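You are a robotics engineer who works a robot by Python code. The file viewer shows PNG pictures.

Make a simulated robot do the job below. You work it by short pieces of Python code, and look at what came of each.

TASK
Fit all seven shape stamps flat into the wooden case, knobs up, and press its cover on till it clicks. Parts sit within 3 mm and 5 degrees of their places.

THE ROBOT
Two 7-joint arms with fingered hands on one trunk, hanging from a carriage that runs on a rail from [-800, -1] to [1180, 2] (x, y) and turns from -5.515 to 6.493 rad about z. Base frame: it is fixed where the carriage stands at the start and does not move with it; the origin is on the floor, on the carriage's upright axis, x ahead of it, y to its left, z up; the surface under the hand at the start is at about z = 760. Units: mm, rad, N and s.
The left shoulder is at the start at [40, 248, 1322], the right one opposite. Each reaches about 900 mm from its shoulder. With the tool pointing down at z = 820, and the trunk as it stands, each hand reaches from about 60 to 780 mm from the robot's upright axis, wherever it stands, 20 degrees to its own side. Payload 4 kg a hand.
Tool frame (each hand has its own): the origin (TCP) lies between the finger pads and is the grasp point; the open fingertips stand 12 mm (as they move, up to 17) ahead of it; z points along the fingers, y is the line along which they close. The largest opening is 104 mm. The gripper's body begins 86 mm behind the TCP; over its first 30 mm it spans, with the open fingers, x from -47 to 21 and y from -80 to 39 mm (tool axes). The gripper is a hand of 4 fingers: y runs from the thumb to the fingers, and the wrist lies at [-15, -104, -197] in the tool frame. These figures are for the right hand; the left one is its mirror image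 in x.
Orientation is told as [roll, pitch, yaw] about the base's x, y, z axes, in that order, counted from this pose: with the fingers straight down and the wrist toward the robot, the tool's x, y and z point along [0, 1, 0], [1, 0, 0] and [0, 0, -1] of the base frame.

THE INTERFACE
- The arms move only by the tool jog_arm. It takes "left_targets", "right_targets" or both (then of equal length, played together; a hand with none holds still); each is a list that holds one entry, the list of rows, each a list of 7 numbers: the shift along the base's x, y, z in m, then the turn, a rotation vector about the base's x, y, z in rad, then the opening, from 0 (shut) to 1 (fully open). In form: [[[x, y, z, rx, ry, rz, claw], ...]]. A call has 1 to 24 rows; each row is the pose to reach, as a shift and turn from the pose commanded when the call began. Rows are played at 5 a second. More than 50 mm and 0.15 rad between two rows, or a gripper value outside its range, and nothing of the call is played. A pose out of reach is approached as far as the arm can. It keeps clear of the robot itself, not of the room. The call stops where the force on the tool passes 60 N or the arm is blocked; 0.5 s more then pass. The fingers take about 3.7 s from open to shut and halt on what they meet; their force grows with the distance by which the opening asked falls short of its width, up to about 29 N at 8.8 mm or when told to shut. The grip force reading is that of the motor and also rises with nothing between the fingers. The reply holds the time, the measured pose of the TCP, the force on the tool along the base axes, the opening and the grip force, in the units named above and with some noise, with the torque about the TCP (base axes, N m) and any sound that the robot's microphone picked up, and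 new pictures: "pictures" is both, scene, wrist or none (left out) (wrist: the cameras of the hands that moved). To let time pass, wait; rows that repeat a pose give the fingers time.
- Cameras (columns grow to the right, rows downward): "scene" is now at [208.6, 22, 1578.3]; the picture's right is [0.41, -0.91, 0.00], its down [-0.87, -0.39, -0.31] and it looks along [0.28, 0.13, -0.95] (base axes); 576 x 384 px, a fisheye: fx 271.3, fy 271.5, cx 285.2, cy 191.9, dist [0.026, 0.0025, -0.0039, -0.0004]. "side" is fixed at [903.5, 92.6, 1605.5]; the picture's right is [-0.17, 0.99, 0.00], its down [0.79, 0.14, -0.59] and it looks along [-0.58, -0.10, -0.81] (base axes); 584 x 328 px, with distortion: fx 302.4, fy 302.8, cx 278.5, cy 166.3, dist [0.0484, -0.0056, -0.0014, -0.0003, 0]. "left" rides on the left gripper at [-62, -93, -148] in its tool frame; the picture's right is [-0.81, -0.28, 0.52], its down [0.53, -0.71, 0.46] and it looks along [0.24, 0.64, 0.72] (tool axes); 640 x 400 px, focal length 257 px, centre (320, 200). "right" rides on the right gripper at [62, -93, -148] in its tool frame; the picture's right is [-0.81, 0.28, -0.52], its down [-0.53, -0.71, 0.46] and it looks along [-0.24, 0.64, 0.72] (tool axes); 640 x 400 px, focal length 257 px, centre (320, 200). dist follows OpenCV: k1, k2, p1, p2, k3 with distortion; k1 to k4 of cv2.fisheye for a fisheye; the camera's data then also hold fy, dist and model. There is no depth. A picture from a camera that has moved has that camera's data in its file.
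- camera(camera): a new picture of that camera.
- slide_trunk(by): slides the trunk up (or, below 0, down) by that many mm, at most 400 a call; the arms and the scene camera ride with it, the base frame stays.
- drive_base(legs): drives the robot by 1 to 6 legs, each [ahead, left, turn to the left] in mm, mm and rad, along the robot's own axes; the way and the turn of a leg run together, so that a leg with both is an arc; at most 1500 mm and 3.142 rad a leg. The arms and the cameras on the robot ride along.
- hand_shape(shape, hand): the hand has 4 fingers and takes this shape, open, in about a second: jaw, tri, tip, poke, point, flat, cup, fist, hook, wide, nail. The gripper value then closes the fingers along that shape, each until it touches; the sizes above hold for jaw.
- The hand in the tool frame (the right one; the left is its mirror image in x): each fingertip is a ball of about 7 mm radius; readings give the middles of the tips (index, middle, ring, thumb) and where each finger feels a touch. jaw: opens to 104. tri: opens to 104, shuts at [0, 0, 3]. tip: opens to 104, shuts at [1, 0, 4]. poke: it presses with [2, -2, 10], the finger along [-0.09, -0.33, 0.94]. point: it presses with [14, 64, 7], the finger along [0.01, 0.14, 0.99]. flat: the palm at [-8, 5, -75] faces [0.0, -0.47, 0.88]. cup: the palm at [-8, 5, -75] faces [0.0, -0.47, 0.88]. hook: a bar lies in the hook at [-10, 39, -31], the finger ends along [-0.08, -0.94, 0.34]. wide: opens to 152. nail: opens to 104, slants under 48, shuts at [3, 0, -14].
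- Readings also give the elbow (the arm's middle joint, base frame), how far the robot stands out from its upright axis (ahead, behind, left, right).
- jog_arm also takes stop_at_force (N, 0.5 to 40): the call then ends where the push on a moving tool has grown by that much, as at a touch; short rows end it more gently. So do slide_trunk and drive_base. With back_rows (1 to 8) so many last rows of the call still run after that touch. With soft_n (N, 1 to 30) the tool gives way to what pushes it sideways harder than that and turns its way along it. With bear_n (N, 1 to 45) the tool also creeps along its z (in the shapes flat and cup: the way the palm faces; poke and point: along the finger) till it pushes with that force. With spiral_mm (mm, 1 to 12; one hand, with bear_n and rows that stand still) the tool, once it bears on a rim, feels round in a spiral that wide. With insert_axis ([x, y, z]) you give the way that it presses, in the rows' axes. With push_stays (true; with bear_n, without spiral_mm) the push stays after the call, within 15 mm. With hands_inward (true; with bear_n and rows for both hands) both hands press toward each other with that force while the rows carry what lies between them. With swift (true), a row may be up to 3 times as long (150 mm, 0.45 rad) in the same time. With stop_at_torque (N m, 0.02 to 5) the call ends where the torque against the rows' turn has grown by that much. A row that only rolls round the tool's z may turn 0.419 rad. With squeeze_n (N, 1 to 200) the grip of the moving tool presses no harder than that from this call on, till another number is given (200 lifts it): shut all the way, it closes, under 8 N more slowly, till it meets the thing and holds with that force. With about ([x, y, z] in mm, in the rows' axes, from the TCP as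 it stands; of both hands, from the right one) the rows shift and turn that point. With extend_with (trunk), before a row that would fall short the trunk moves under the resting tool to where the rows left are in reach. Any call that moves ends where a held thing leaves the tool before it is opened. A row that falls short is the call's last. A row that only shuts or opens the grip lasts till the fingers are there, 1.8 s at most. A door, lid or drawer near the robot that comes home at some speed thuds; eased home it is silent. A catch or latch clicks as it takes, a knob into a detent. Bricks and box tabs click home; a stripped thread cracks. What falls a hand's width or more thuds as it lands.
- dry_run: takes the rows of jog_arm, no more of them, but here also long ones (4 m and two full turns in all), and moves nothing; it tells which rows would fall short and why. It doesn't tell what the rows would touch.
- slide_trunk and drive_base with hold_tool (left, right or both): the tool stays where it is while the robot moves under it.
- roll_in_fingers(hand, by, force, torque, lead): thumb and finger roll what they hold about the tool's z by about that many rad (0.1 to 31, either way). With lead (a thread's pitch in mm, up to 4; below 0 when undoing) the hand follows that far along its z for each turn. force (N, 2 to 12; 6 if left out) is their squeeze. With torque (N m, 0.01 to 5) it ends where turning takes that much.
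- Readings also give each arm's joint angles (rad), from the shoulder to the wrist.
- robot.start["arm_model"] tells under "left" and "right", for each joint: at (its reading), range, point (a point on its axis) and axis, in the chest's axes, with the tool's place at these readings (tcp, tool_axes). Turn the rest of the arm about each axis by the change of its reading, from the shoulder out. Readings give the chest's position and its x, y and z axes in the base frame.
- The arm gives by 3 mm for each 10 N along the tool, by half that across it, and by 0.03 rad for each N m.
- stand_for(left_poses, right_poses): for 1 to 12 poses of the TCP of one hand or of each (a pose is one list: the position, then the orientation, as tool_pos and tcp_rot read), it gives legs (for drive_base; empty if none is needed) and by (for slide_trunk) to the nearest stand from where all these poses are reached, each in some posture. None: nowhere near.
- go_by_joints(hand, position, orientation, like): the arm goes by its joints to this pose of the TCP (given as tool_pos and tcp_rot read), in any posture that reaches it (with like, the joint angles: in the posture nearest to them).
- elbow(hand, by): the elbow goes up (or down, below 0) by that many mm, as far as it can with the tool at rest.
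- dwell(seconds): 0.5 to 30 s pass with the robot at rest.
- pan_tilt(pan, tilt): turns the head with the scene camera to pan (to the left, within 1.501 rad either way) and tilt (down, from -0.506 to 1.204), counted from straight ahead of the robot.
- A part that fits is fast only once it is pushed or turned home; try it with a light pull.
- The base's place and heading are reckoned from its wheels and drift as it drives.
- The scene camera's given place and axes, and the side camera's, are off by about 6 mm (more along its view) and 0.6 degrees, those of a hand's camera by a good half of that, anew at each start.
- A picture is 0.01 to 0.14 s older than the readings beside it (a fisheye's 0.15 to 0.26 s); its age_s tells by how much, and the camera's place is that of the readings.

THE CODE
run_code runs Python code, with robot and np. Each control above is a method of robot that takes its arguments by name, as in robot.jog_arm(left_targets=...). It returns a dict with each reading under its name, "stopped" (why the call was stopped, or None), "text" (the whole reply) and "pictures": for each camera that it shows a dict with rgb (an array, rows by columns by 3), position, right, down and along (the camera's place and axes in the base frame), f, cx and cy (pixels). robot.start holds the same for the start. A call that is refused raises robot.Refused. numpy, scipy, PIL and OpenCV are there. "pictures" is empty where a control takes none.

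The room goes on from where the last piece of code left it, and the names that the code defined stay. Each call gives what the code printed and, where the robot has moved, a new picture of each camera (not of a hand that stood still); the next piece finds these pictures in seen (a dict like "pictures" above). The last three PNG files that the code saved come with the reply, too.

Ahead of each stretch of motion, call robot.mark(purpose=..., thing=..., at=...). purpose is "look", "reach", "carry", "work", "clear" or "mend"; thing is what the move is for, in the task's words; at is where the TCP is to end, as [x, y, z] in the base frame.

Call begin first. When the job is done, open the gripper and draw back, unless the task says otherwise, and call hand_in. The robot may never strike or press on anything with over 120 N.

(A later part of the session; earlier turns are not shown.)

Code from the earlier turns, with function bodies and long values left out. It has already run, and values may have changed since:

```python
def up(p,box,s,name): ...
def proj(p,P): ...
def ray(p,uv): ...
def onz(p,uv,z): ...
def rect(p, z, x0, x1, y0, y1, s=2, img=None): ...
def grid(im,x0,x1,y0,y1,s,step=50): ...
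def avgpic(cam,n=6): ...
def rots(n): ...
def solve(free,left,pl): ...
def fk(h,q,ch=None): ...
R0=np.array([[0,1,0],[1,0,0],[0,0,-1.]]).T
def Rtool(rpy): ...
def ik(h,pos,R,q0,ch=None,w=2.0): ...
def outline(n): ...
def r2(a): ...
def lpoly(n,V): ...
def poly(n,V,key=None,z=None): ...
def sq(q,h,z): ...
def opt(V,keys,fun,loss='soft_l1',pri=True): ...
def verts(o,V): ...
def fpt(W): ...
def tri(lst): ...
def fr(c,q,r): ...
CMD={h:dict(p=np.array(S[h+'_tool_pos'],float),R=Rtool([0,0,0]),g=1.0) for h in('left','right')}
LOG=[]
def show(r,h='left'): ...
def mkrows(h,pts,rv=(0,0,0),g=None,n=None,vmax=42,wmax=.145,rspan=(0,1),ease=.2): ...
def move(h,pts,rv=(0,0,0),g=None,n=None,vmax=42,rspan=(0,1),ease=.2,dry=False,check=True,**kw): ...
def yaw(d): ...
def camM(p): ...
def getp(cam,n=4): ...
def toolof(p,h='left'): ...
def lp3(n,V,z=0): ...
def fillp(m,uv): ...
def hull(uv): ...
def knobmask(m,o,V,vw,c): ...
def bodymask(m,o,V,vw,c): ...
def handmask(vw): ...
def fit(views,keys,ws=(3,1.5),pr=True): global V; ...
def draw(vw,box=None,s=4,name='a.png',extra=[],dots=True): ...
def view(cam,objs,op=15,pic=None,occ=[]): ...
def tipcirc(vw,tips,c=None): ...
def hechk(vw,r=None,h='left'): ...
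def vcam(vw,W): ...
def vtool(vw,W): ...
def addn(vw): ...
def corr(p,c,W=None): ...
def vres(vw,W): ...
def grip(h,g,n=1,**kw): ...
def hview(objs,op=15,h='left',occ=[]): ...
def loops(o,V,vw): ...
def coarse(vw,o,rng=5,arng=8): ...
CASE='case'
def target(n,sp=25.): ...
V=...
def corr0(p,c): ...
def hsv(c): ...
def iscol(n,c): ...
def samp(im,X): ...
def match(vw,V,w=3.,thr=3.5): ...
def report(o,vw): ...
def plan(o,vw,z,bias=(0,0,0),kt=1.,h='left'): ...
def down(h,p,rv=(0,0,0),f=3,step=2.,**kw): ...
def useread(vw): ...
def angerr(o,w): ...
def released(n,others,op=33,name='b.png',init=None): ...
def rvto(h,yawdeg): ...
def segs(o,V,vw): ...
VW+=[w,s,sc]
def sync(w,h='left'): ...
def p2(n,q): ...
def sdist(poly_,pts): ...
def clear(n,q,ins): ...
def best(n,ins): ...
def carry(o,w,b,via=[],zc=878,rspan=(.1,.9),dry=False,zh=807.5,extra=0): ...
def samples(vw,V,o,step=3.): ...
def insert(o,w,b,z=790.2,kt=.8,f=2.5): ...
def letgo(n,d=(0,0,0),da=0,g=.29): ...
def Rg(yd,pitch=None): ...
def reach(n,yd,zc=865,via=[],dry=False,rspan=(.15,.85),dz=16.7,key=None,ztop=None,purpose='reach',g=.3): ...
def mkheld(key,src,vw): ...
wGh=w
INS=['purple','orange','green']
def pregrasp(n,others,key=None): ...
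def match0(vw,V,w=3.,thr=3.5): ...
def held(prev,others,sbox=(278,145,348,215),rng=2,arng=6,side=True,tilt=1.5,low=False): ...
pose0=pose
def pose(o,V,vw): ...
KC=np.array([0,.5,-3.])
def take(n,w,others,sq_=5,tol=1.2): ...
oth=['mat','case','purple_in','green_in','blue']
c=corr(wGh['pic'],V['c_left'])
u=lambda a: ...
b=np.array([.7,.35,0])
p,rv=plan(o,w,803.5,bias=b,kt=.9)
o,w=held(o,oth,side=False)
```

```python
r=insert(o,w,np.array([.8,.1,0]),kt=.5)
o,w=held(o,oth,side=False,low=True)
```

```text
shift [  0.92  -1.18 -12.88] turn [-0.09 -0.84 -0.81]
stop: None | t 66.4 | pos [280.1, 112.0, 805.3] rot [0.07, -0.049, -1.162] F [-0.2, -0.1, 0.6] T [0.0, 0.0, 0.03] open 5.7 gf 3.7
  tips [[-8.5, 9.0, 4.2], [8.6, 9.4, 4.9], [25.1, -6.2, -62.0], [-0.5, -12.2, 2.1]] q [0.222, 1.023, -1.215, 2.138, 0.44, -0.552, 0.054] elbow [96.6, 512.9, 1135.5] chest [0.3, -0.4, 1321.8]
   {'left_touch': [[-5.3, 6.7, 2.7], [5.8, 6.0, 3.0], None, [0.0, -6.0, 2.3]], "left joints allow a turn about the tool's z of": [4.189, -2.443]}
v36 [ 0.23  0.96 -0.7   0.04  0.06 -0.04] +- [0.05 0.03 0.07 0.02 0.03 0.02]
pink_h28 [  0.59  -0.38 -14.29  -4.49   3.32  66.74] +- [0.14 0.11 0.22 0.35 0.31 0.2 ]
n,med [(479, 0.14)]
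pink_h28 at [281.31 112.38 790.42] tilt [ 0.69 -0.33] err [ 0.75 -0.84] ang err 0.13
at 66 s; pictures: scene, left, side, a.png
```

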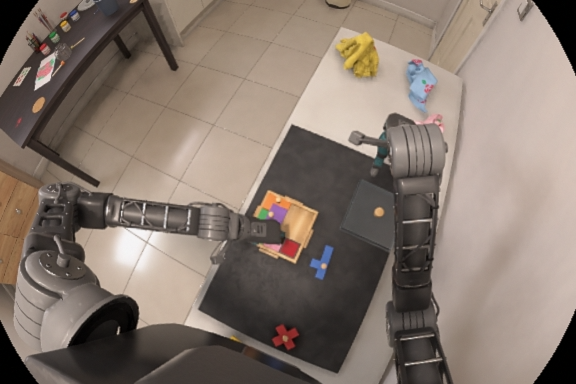

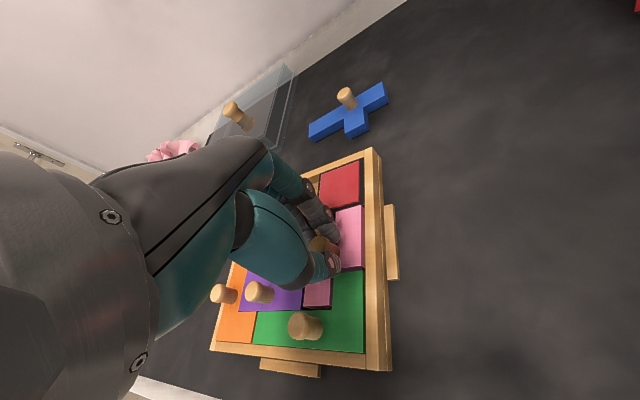

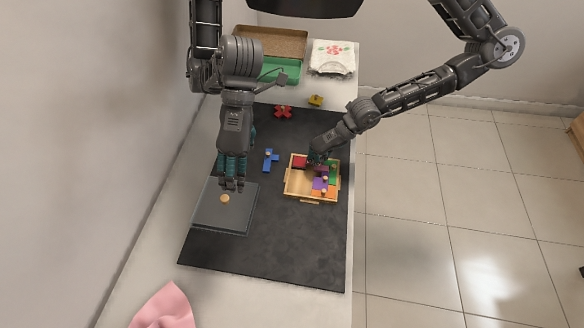

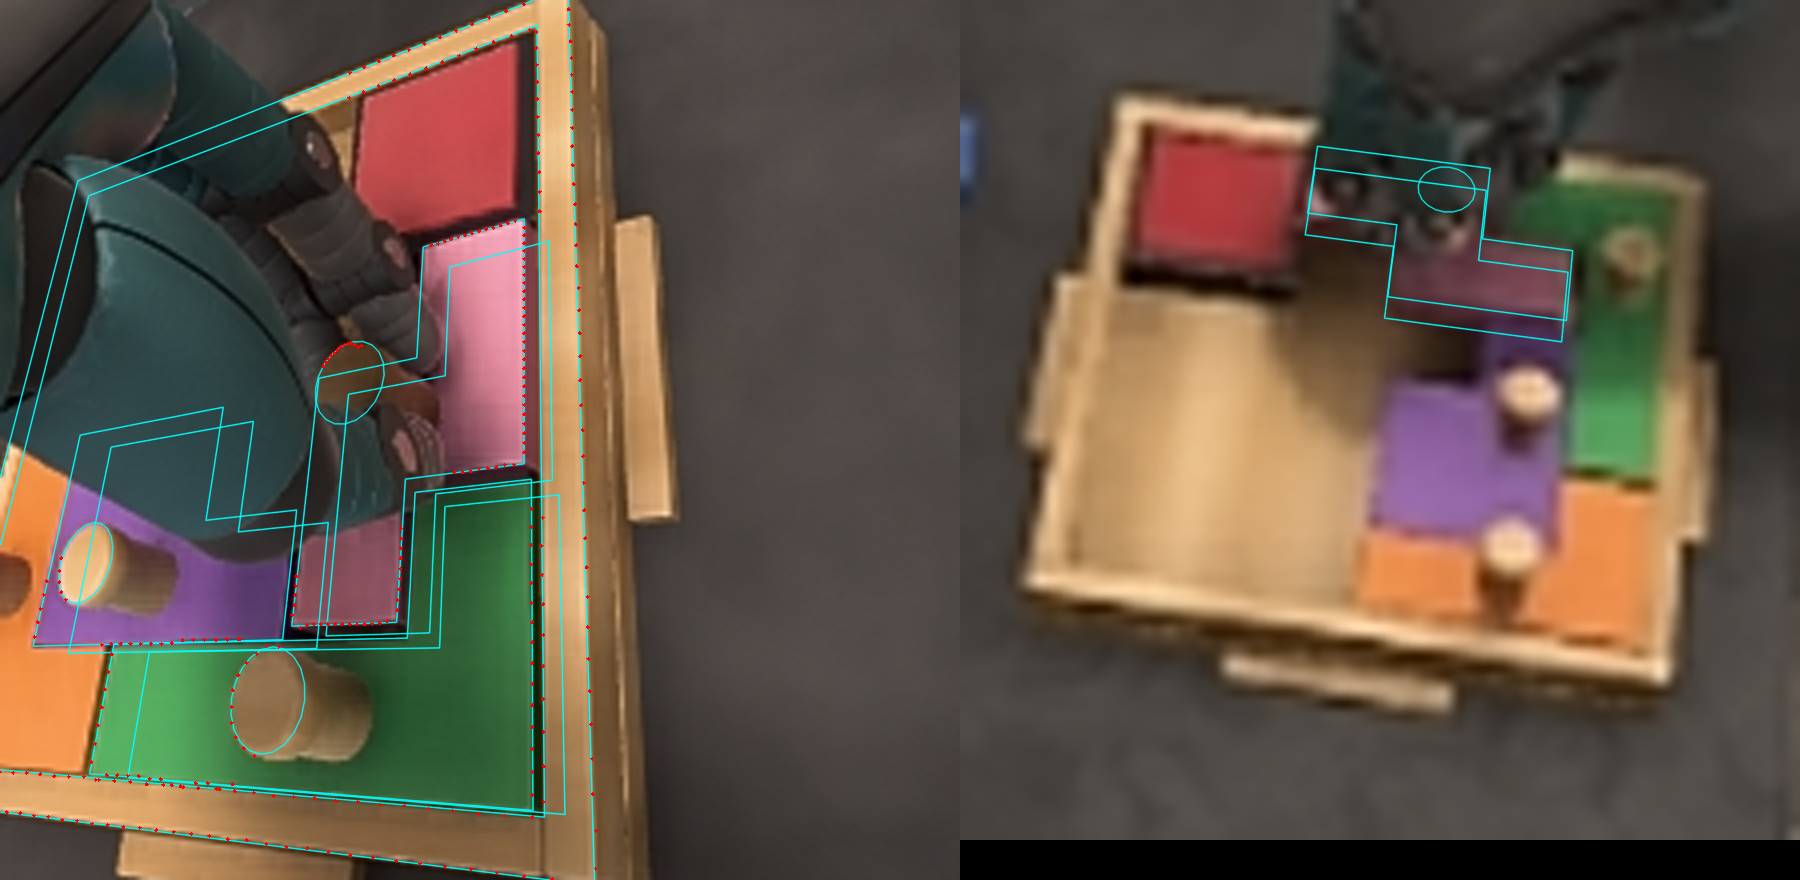

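```python
r=letgo('pink',(-1.3,1.3,0),0,g=.23)
w=released('pink',oth,name='a.png',init=target('pink')+[-.6,.7,0]); sync(w); INS.append('pink')
r=reach('red',-110,zc=862)
w=pregrasp('red',['mat','yellow'])
```

```text
stop: None | t 67.9 | pos [279.5, 115.8, 805.2] rot [0.072, -0.049, -1.162] F [-0.7, 0.3, 0.1] T [0.0, -0.01, 0.02] open 22.8 gf 0.1
  tips [[-9.4, 18.6, 3.4], [9.5, 18.9, 4.3], [25.4, -6.7, -55.8], [-0.6, -19.9, 2.5]] q [0.218, 1.03, -1.215, 2.14, 0.44, -0.546, 0.054] elbow [90.4, 512.9, 1139.3] chest [0.3, -0.4, 1321.8]
   {'left_mean force': [0.03, 0.15, 0.08], 'right_mean force': [0.28, -0.03, 0.01], "left joints allow a turn about the tool's z of": [4.189, -2.443]}
coarse pink_in (np.float64(7.14351204795846), array([0.5, 0.5, 0. ]), np.float64(-1.0))
v37 [ 0.31  0.36 -0.81  0.05  0.08 -0.04] +- [0.05 0.03 0.07 0.02 0.03 0.02]
pink_in [280.44 114.62  -0.19] +- [0.1  0.13 0.29]
n,med [(447, 0.14), (8, 0.14)]
pink_in at [280.44 114.62 789.78] tilt [0. 0.] err [-0.12  1.4 ] ang err -0.28
stop: None | t 71.2 | pos [38.2, -45.9, 797.8] rot [0.0, -0.058, -1.918] F [-0.4, -0.5, -0.2] T [0.03, -0.01, 0.0] open 29.3 gf 0.0
  tips [[-9.2, 23.5, 4.4], [9.6, 23.3, 4.1], [25.4, -6.7, -55.8], [0.2, -23.3, 3.3]] q [0.244, 0.597, -1.658, 2.115, 0.447, -0.836, -0.393] elbow [106.8, 407.4, 1044.2] chest [0.3, -0.4, 1321.1]
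   {"left joints allow a turn about the tool's z of": [2.618, -2.618]}
v38 [1.04 0.01 0.77 0.05 0.05 0.04] +- [0.09 0.08 0.26 0.07 0.07 0.04]
red_g [ 39.02 -48.15 -37.04] +- [0.11 0.17 0.21]
n,med [(113, 0.12)]
was [ 39.26 -47.51 -36.87] in hand [  0.22   0.81 -16.37   0.11   3.29  72.85]
at 71 s; pictures: scene, left, side, a.png, b.png
```

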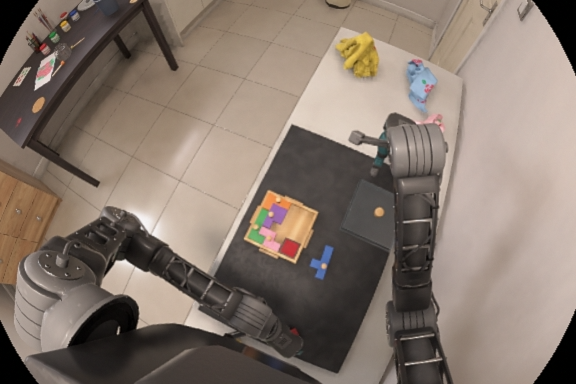

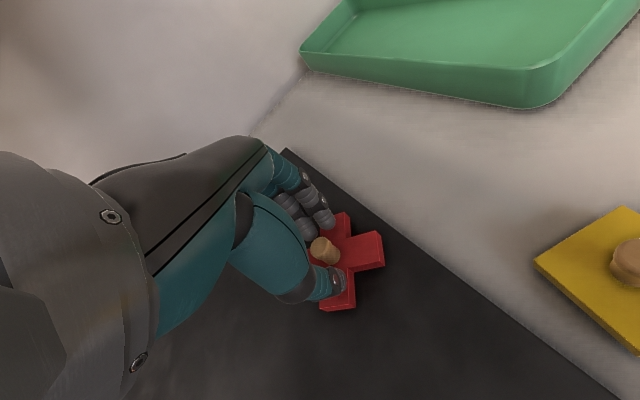

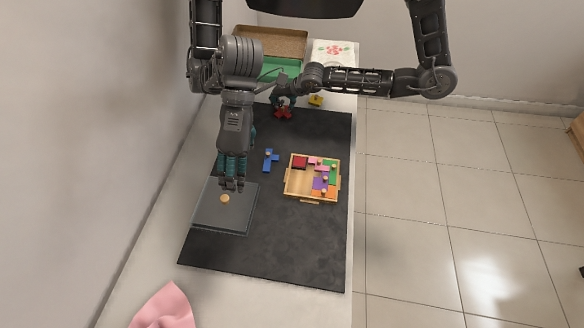

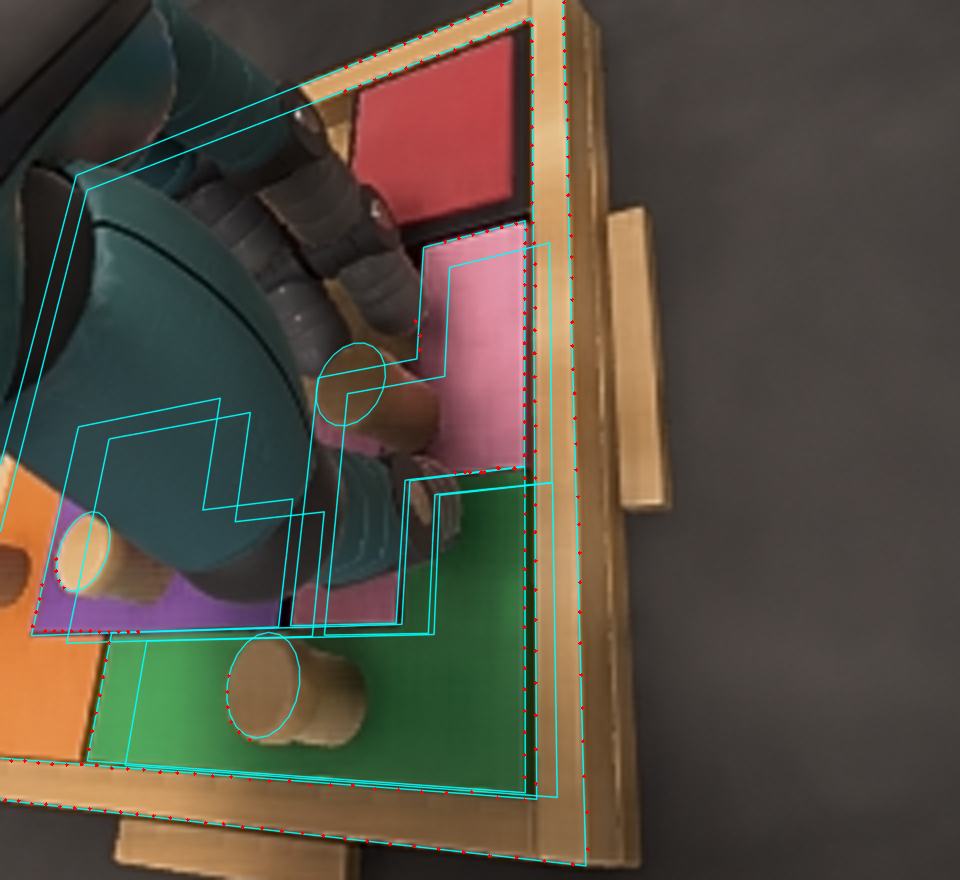

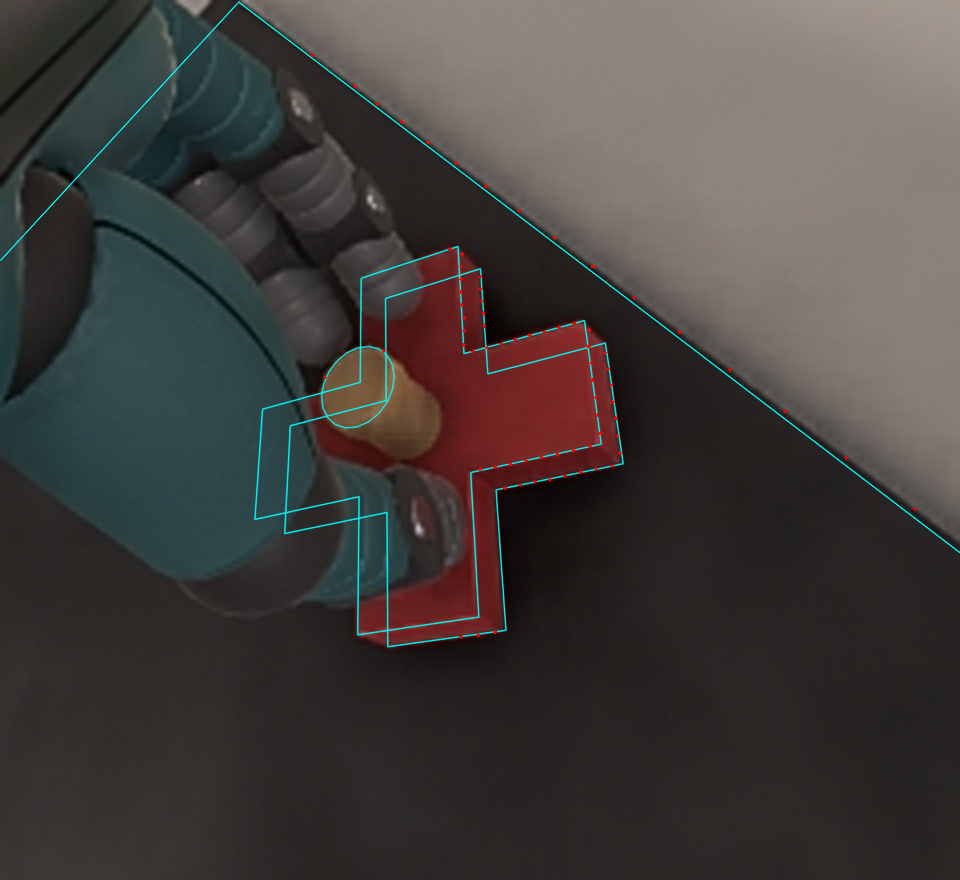

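```python
def clear(n,q,ins):
    P=p2(n,q); cq=V[CASE]; out={'wall':-sdist(sq(cq,V['hi'][0],0)[:,:2],P)}
    obs_={m:p2(m,V[m+'_in']) for m in ins}; obs_['pad']=np.array([[-25.7,-25.9],[-80,-25.9],[-80,-80],[-25.7,-80]])@r2(cq[2]).T+cq[:2]
    for m,Q in obs_.items():
        dens=lambda A:np.concatenate([np.linspace(a,b,8,endpoint=False) for a,b in zip(A,np.roll(A,-1,0))])
        out[m]=np.r_[sdist(Q,dens(P)),sdist(P,dens(Q))]
    return out
o,w=take('red',w,['mat','yellow'])
assert sum(t is not None for t in LOG[-1]['left_touch'])==3
b=best('red',INS)
r=carry(o,w,b,zc=868,zh=807)
oth=['mat','case','purple_in','green_in','pink_in','blue']
o,w=held(o,oth,rng=3,tilt=4,side=False)
```

```text
in hand [  0.22   0.81 -16.37   0.11   3.29  72.85] fix [-0.07 -1.03  0.17]
stop: None | t 72.8 | pos [38.3, -46.0, 798.0] rot [0.0, -0.058, -1.918] F [-0.5, -0.4, 0.7] T [0.02, 0.01, -0.03] open 7.1 gf 3.8
  tips [[-9.2, 10.5, 3.3], [8.9, 12.2, 3.8], [25.1, -7.6, -59.9], [0.2, -10.3, 2.8]] q [0.244, 0.597, -1.658, 2.115, 0.445, -0.836, -0.391] elbow [106.8, 407.4, 1044.2] chest [0.3, -0.4, 1321.1]
   {'left_mean force': [0.11, -0.16, -0.03], 'left_touch': [[-5.0, 9.0, 2.1], [5.2, 8.0, 1.6], None, [-0.4, -4.9, 2.1]], 'right_mean force': [-0.19, 0.05, 0.01], "left joints allow a turn about the tool's z of": [2.618, -2.618]}
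coarse red_h29 (np.float64(4.122521885730048), array([-0.5, -2. ,  0. ]), np.float64(0.0))
v39 [ 0.96 -0.08  0.94  0.02  0.03  0.03] +- [0.09 0.08 0.32 0.08 0.07 0.03]
red_h29 [  1.78   0.44 -14.25   0.49   2.71  72.31] +- [0.1  0.07 0.19 0.26 0.21 0.13]
n,med [(221, 0.15)]
red_h29 at [ 38.28 -49.55 784.78] tilt [-0.2   0.71] err [-279.82 -137.83] ang err -37.63
best bias [ 0.86  0.38 -0.1 ] {'wall': 26.62, 'purple': 2.07, 'orange': 26.59, 'green': 26.22, 'pink': 1.9, 'pad': 1.81}
shift [279.   137.96  22.22] turn [ 0.    0.   37.53]
stop: None | t 76.4 | pos [318.2, 90.6, 819.5] rot [0.005, -0.055, -1.262] F [-0.7, -0.3, 0.0] T [0.01, 0.02, 0.01] open 5.9 gf 4.7
  tips [[-9.2, 10.5, 3.3], [8.9, 12.2, 3.8], [24.8, -4.6, -64.0], [0.2, -10.3, 2.8]] q [0.435, 0.953, -1.281, 2.049, 0.841, -0.595, -0.225] elbow [134.3, 496.5, 1133.8] chest [0.4, -0.4, 1321.7]
   {'left_touch': [[-5.1, 6.7, 2.4], [4.4, 7.9, 3.1], None, [1.0, -4.1, 2.2]], "left joints allow a turn about the tool's z of": [4.014, -2.618]}
coarse red_h30 (np.float64(4.911911019030676), array([0., 0., 0.]), np.float64(-2.0))
v40 [-0.35  0.24 -0.3   0.05  0.07 -0.06] +- [0.03 0.03 0.06 0.02 0.03 0.02]
red_h30 [  2.31   0.69 -14.67  -0.14   2.38  70.13] +- [0.1  0.07 0.2  0.29 0.24 0.15]
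n,med [(617, 0.18)]
red_h30 at [319.65  88.25 805.51] tilt [-0.26  0.63] err [ 1.55 -0.02] ang err -2.31
at 76 s; pictures: scene, left, side, a.png
```

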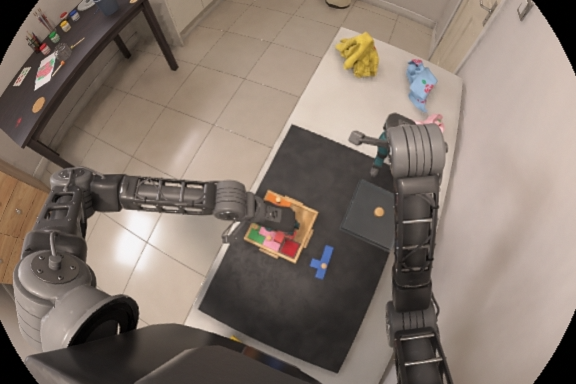

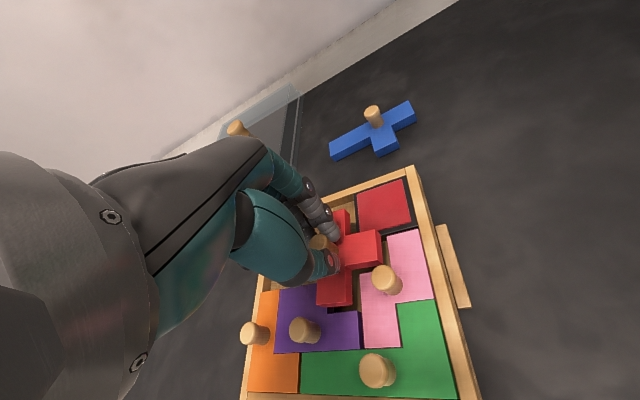

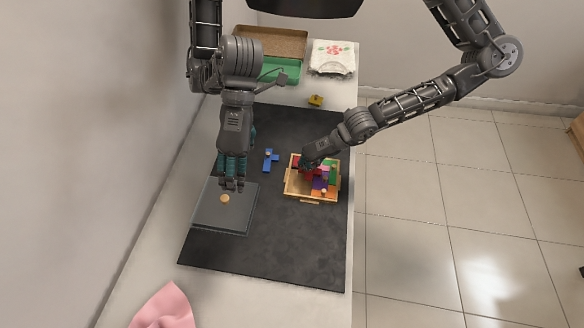

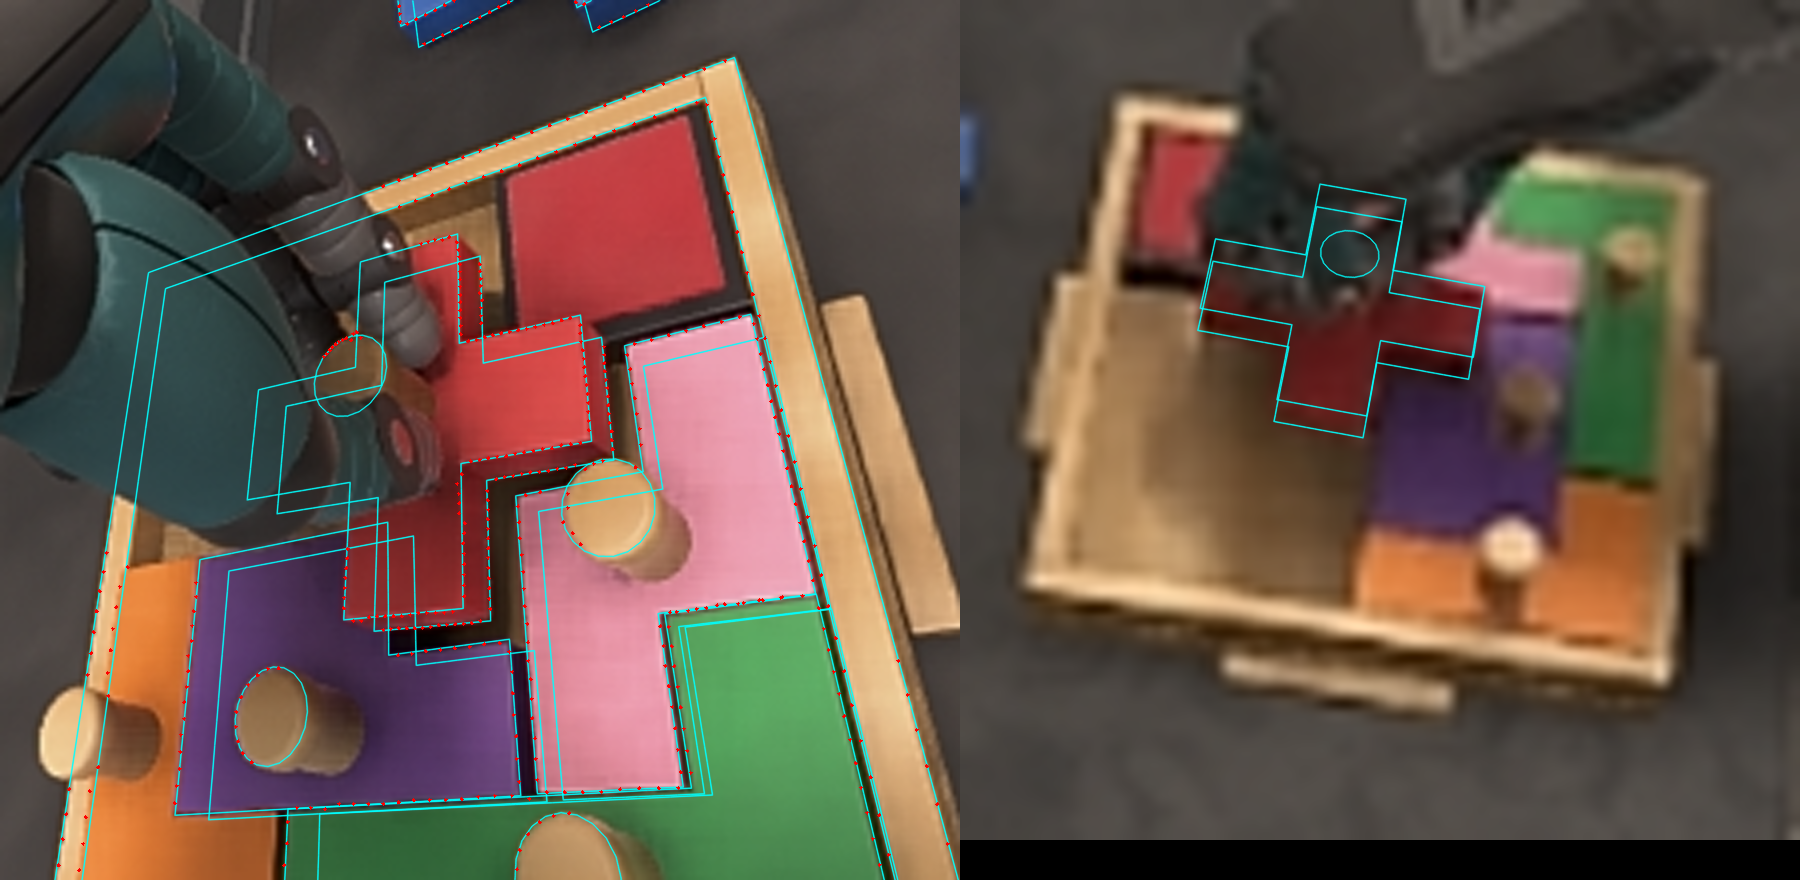

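```python
w['objs'].append('orange_in'); fit([w],[w['nk'],o]+[n+'_in' for n in INS],(1.5,1.5),pr=False)
for n in INS: report(n+'_in',w)
r=insert(o,w,best('red',INS),kt=.5)
o,w=held(o,oth,side=False,low=True)
```

```text
purple_in at [345.24 140.03 789.78] tilt [0. 0.] err [2.22 1.71] ang err 0.03
orange_in at [394.26 139.03 789.78] tilt [0. 0.] err [1.24 0.64] ang err -0.10
green_in at [292.86 163.73 789.78] tilt [0. 0.] err [-0.13  0.49] ang err 0.07
pink_in at [280.23 114.61 789.78] tilt [0. 0.] err [-0.33  1.39] ang err -0.38
best bias [ 0.76  0.41 -0.02] {'wall': 26.67, 'purple': 2.32, 'orange': 26.48, 'green': 26.13, 'pink': 1.83, 'pad': 1.83}
shift [ -0.8    0.28 -15.37] turn [0.3  0.15 2.29]
stop: None | t 78.3 | pos [315.5, 91.6, 805.8] rot [-0.005, -0.054, -1.226] F [0.7, -1.0, -0.3] T [-0.01, 0.03, -0.04] open 5.9 gf 5.1
  tips [[-9.2, 10.5, 3.3], [8.9, 12.2, 3.8], [24.8, -4.6, -64.0], [0.2, -10.3, 2.8]] q [0.403, 0.932, -1.276, 2.012, 0.798, -0.571, -0.188] elbow [134.0, 489.7, 1128.1] chest [0.3, -0.4, 1321.7]
   {'left_touch': [[-5.9, 7.3, 2.0], [5.4, 7.9, 3.1], None, [2.1, -3.5, 1.9]], "left joints allow a turn about the tool's z of": [4.014, -2.618]}
v41 [ 0.72 -0.45 -0.33  0.02  0.05 -0.05] +- [0.03 0.03 0.06 0.02 0.03 0.02]
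red_h31 [  2.48   0.75 -14.79  -0.55   2.35  69.84] +- [0.15 0.1  0.23 0.35 0.31 0.19]
n,med [(514, 0.12)]
red_h31 at [318.61  87.46 790.38] tilt [0.56 0.97] err [ 0.52 -0.82] ang err -0.57
at 78 s; pictures: scene, left, side, a.png
```

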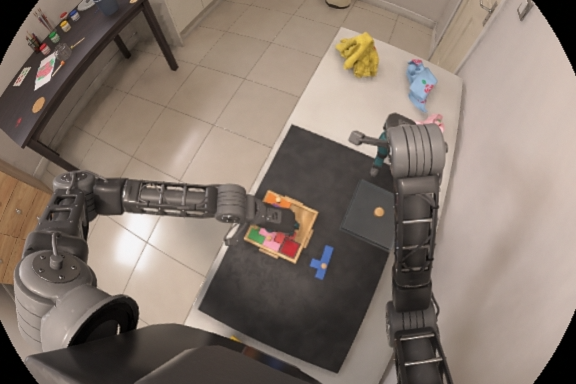

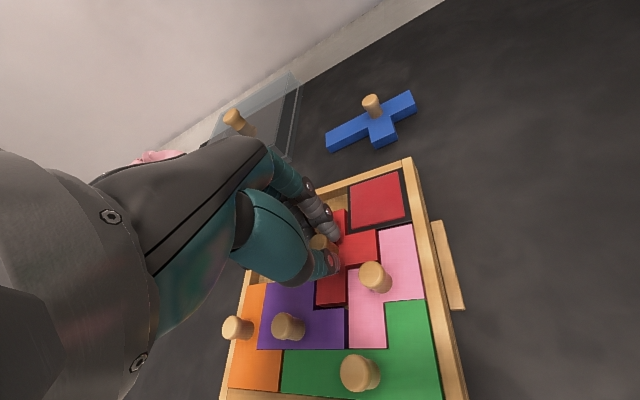

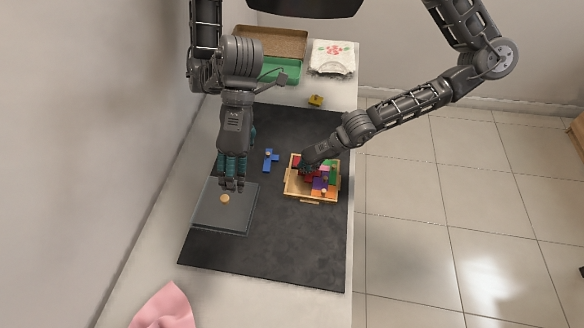

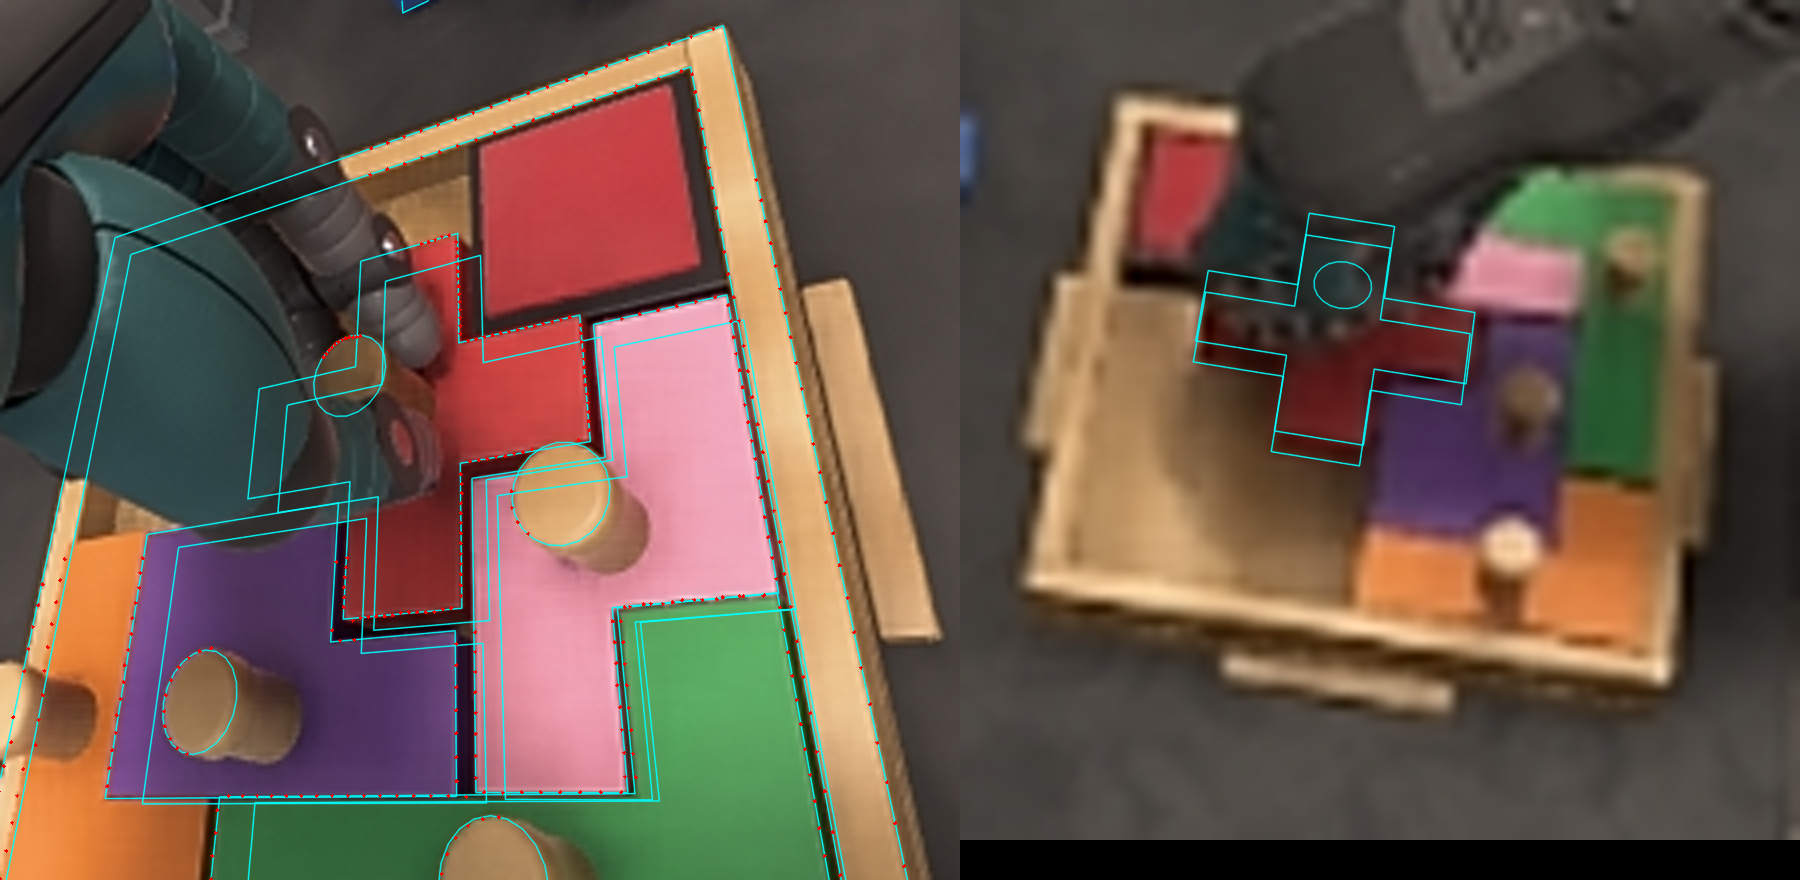

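```python
r=letgo('red',(-.9,1.2,0),.5,g=.23)
w=released('red',oth,name='a.png',init=target('red')+[-.3,.9,0]); sync(w); INS.append('red')
r=reach('blue',-66,zc=856)
w=pregrasp('blue',['mat','case','pink_in','red_in'])
```

```text
stop: None | t 79.9 | pos [316.0, 92.3, 806.2] rot [-0.005, -0.054, -1.218] F [0.2, 0.2, -0.3] T [-0.02, -0.02, 0.0] open 22.8 gf 0.2
  tips [[-9.1, 19.5, 3.9], [9.1, 19.1, 3.9], [24.9, -6.7, -56.1], [0.1, -20.9, 2.6]] q [0.394, 0.939, -1.271, 2.019, 0.787, -0.571, -0.175] elbow [132.2, 495.1, 1126.3] chest [0.3, -0.4, 1321.7]
   {'left_mean force': [-0.2, -0.08, -0.49], 'right_mean force': [0.13, -0.01, -0.01], "left joints allow a turn about the tool's z of": [4.014, -2.443]}
coarse red_in (np.float64(7.838679687867724), array([-1.5,  2. ,  0. ]), np.float64(2.0))
v42 [ 0.66  0.02 -0.26  0.01  0.   -0.05] +- [0.03 0.03 0.05 0.02 0.03 0.02]
red_in [317.69  89.8   -0.58] +- [0.11 0.15 0.29]
n,med [(485, 0.13), (16, 0.32)]
red_in at [317.69  89.8  789.78] tilt [0. 0.] err [-0.4   1.53] ang err -0.66
stop: None | t 82.4 | pos [270.1, -59.1, 798.6] rot [0.007, -0.049, -1.151] F [0.0, 0.6, 0.3] T [-0.01, -0.03, 0.02] open 28.9 gf 0.0
  tips [[-8.5, 23.1, 4.6], [9.2, 23.0, 3.6], [25.1, -6.1, -55.2], [-0.2, -23.1, 2.5]] q [0.258, 0.513, -1.281, 1.941, 0.276, -0.833, 0.171] elbow [125.2, 386.1, 1037.4] chest [0.3, -0.4, 1321.7]
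   {"left joints allow a turn about the tool's z of": [3.491, -1.745]}
v43 [ 0.26  0.28 -0.37  0.06 -0.01 -0.05] +- [0.23 0.06 0.14 0.05 0.04 0.04]
blue_g [272.29 -59.96   4.63] +- [0.21 0.13 0.25]
n,med [(113, 0.07)]
was [272.17 -59.51   4.57] in hand [  0.29   0.91 -16.06  -0.38   2.77  70.64]
at 82 s; pictures: scene, left, side, a.png, b.png
```

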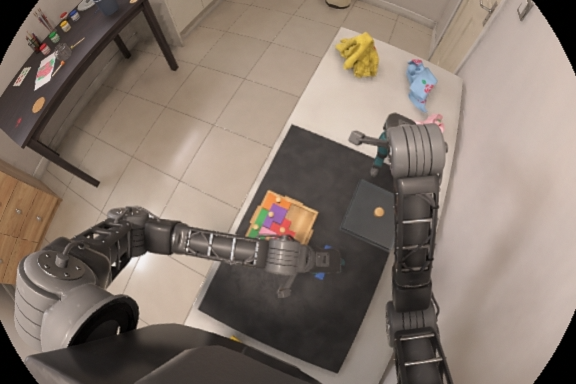

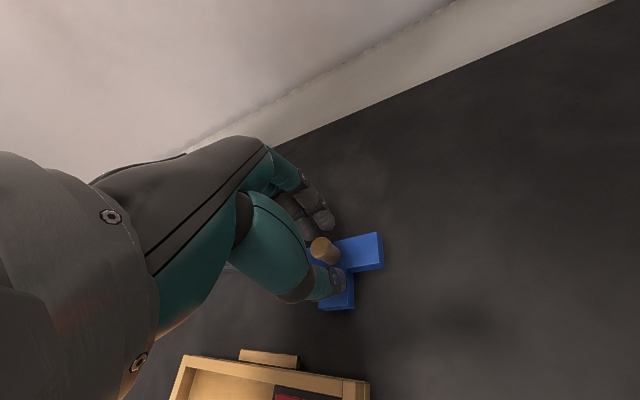

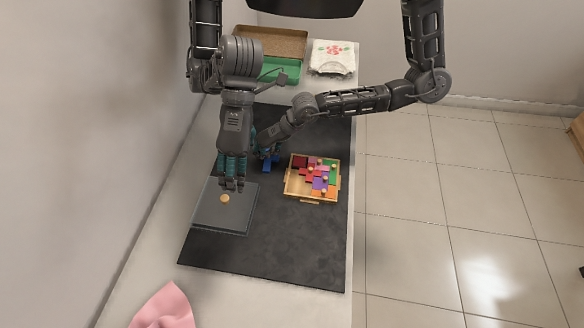

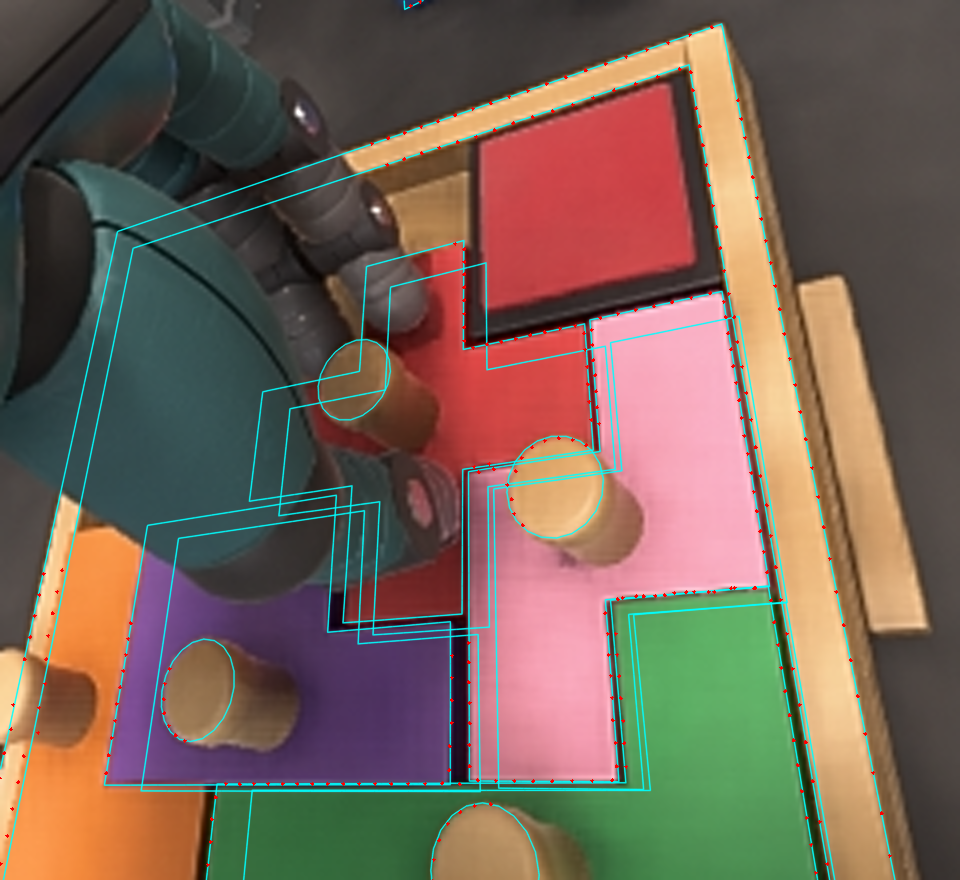

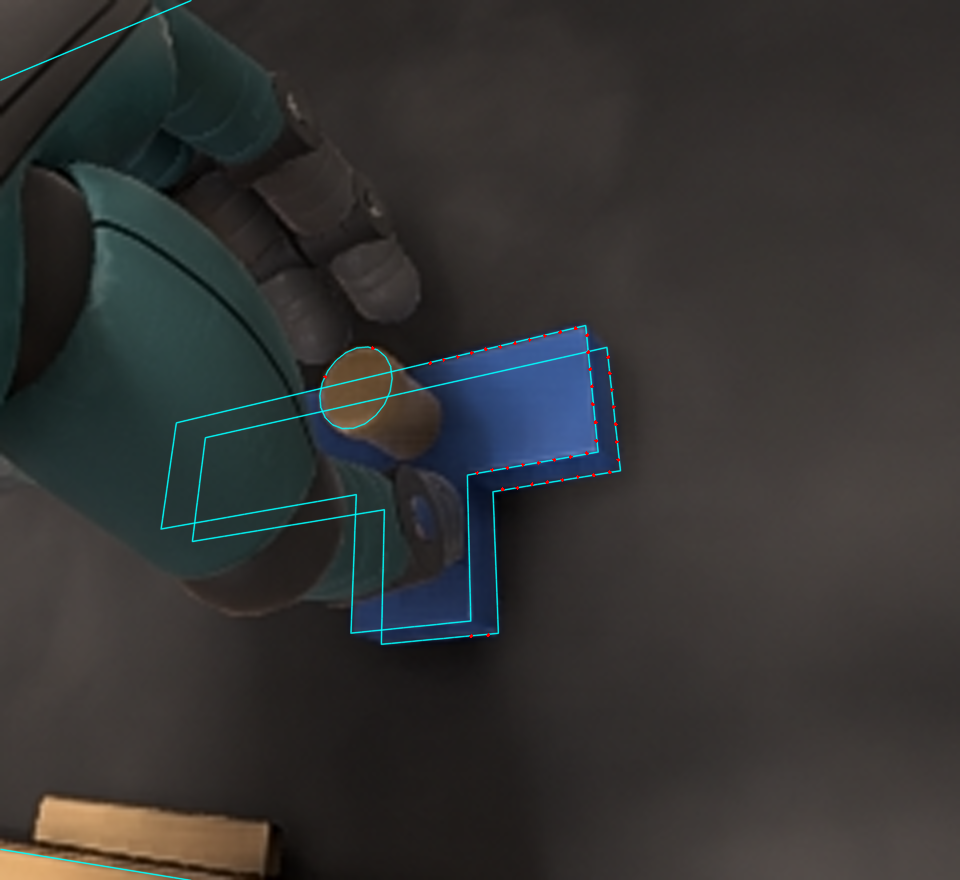

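```python
o,w=take('blue',w,['mat','case'],tol=1.5)
assert sum(t is not None for t in LOG[-1]['left_touch'])==3
b=best('blue',INS)
r=carry(o,w,b,zc=864,zh=811)
oth=['mat','case','purple_in','green_in','pink_in','red_in','orange_in']
o,w=held(o,oth,rng=3,tilt=4)
```

```text
in hand [  0.29   0.91 -16.06  -0.38   2.77  70.64] fix [ 0.83 -0.64  0.48]
stop: None | t 83.9 | pos [270.2, -58.9, 798.6] rot [0.007, -0.049, -1.151] F [-0.4, 0.1, -0.3] T [-0.01, 0.02, 0.01] open 4.9 gf 3.9
  tips [[-9.1, 10.6, 3.9], [8.1, 10.2, 4.2], [24.4, -8.1, -60.1], [-0.6, -10.5, 2.6]] q [0.258, 0.513, -1.281, 1.943, 0.276, -0.833, 0.171] elbow [125.3, 384.1, 1038.1] chest [0.3, -0.4, 1321.7]
   {'left_mean force': [-0.06, 0.13, 0.05], 'left_touch': [[-5.1, 7.2, 3.1], [5.2, 6.5, 3.3], None, [0.2, -5.8, 1.9]], 'right_mean force': [-0.06, 0.02, -0.08], "left joints allow a turn about the tool's z of": [3.491, -1.745]}
coarse blue_h32 (np.float64(4.374146651130795), array([ 0. , -1.5,  0. ]), np.float64(0.0))
v44 [ 0.48  0.67 -0.69  0.09 -0.01 -0.03] +- [0.26 0.06 0.15 0.05 0.04 0.04]
blue_h32 [  1.07  -0.04 -14.76  -1.27   2.86  70.72] +- [0.1  0.09 0.21 0.31 0.29 0.18]
n,med [(208, 0.1)]
blue_h32 at [271.9  -60.65 783.57] tilt [0.84 0.28] err [-71.27 -98.96] ang err 4.61
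best bias [ 0.14  0.12 -0.04] {'wall': 1.13, 'purple': 27.64, 'orange': 37.93, 'green': 72.59, 'pink': 38.01, 'red': 1.76, 'pad': 1.37}
shift [71.54 99.14 27.43] turn [ 0.    0.   -4.65]
stop: None | t 85.9 | pos [340.9, 39.7, 828.0] rot [0.003, -0.048, -1.226] F [-0.3, -0.2, -0.4] T [0.01, 0.0, -0.01] open 4.1 gf 3.9
  tips [[-9.1, 10.6, 3.9], [9.1, 9.5, 3.7], [24.8, -4.9, -62.0], [-0.6, -10.5, 2.6]] q [0.443, 0.778, -1.236, 1.984, 0.749, -0.717, -0.124] elbow [155.6, 453.6, 1098.3] chest [0.3, -0.3, 1321.7]
   {'left_touch': [[-5.3, 7.0, 3.3], [6.3, 5.6, 3.4], None, [0.3, -5.5, 1.3]], "left joints allow a turn about the tool's z of": [3.665, -2.443]}
coarse blue_h33 (np.float64(4.834126974597523), array([0., 0., 0.]), np.float64(2.0))
v45 [ 0.78  0.08 -0.57  0.02 -0.02 -0.03] +- [0.04 0.04 0.06 0.02 0.04 0.03]
blue_h33 [  1.28  -0.2  -14.9   -1.74   2.95  71.72] +- [0.09 0.08 0.2  0.33 0.33 0.16]
n,med [(438, 0.13), (39, 0.17)]
blue_h33 at [342.69  37.12 811.58] tilt [1.55 0.34] err [-0.48 -1.2 ] ang err 1.35
at 86 s; pictures: scene, left, side, a.png
```

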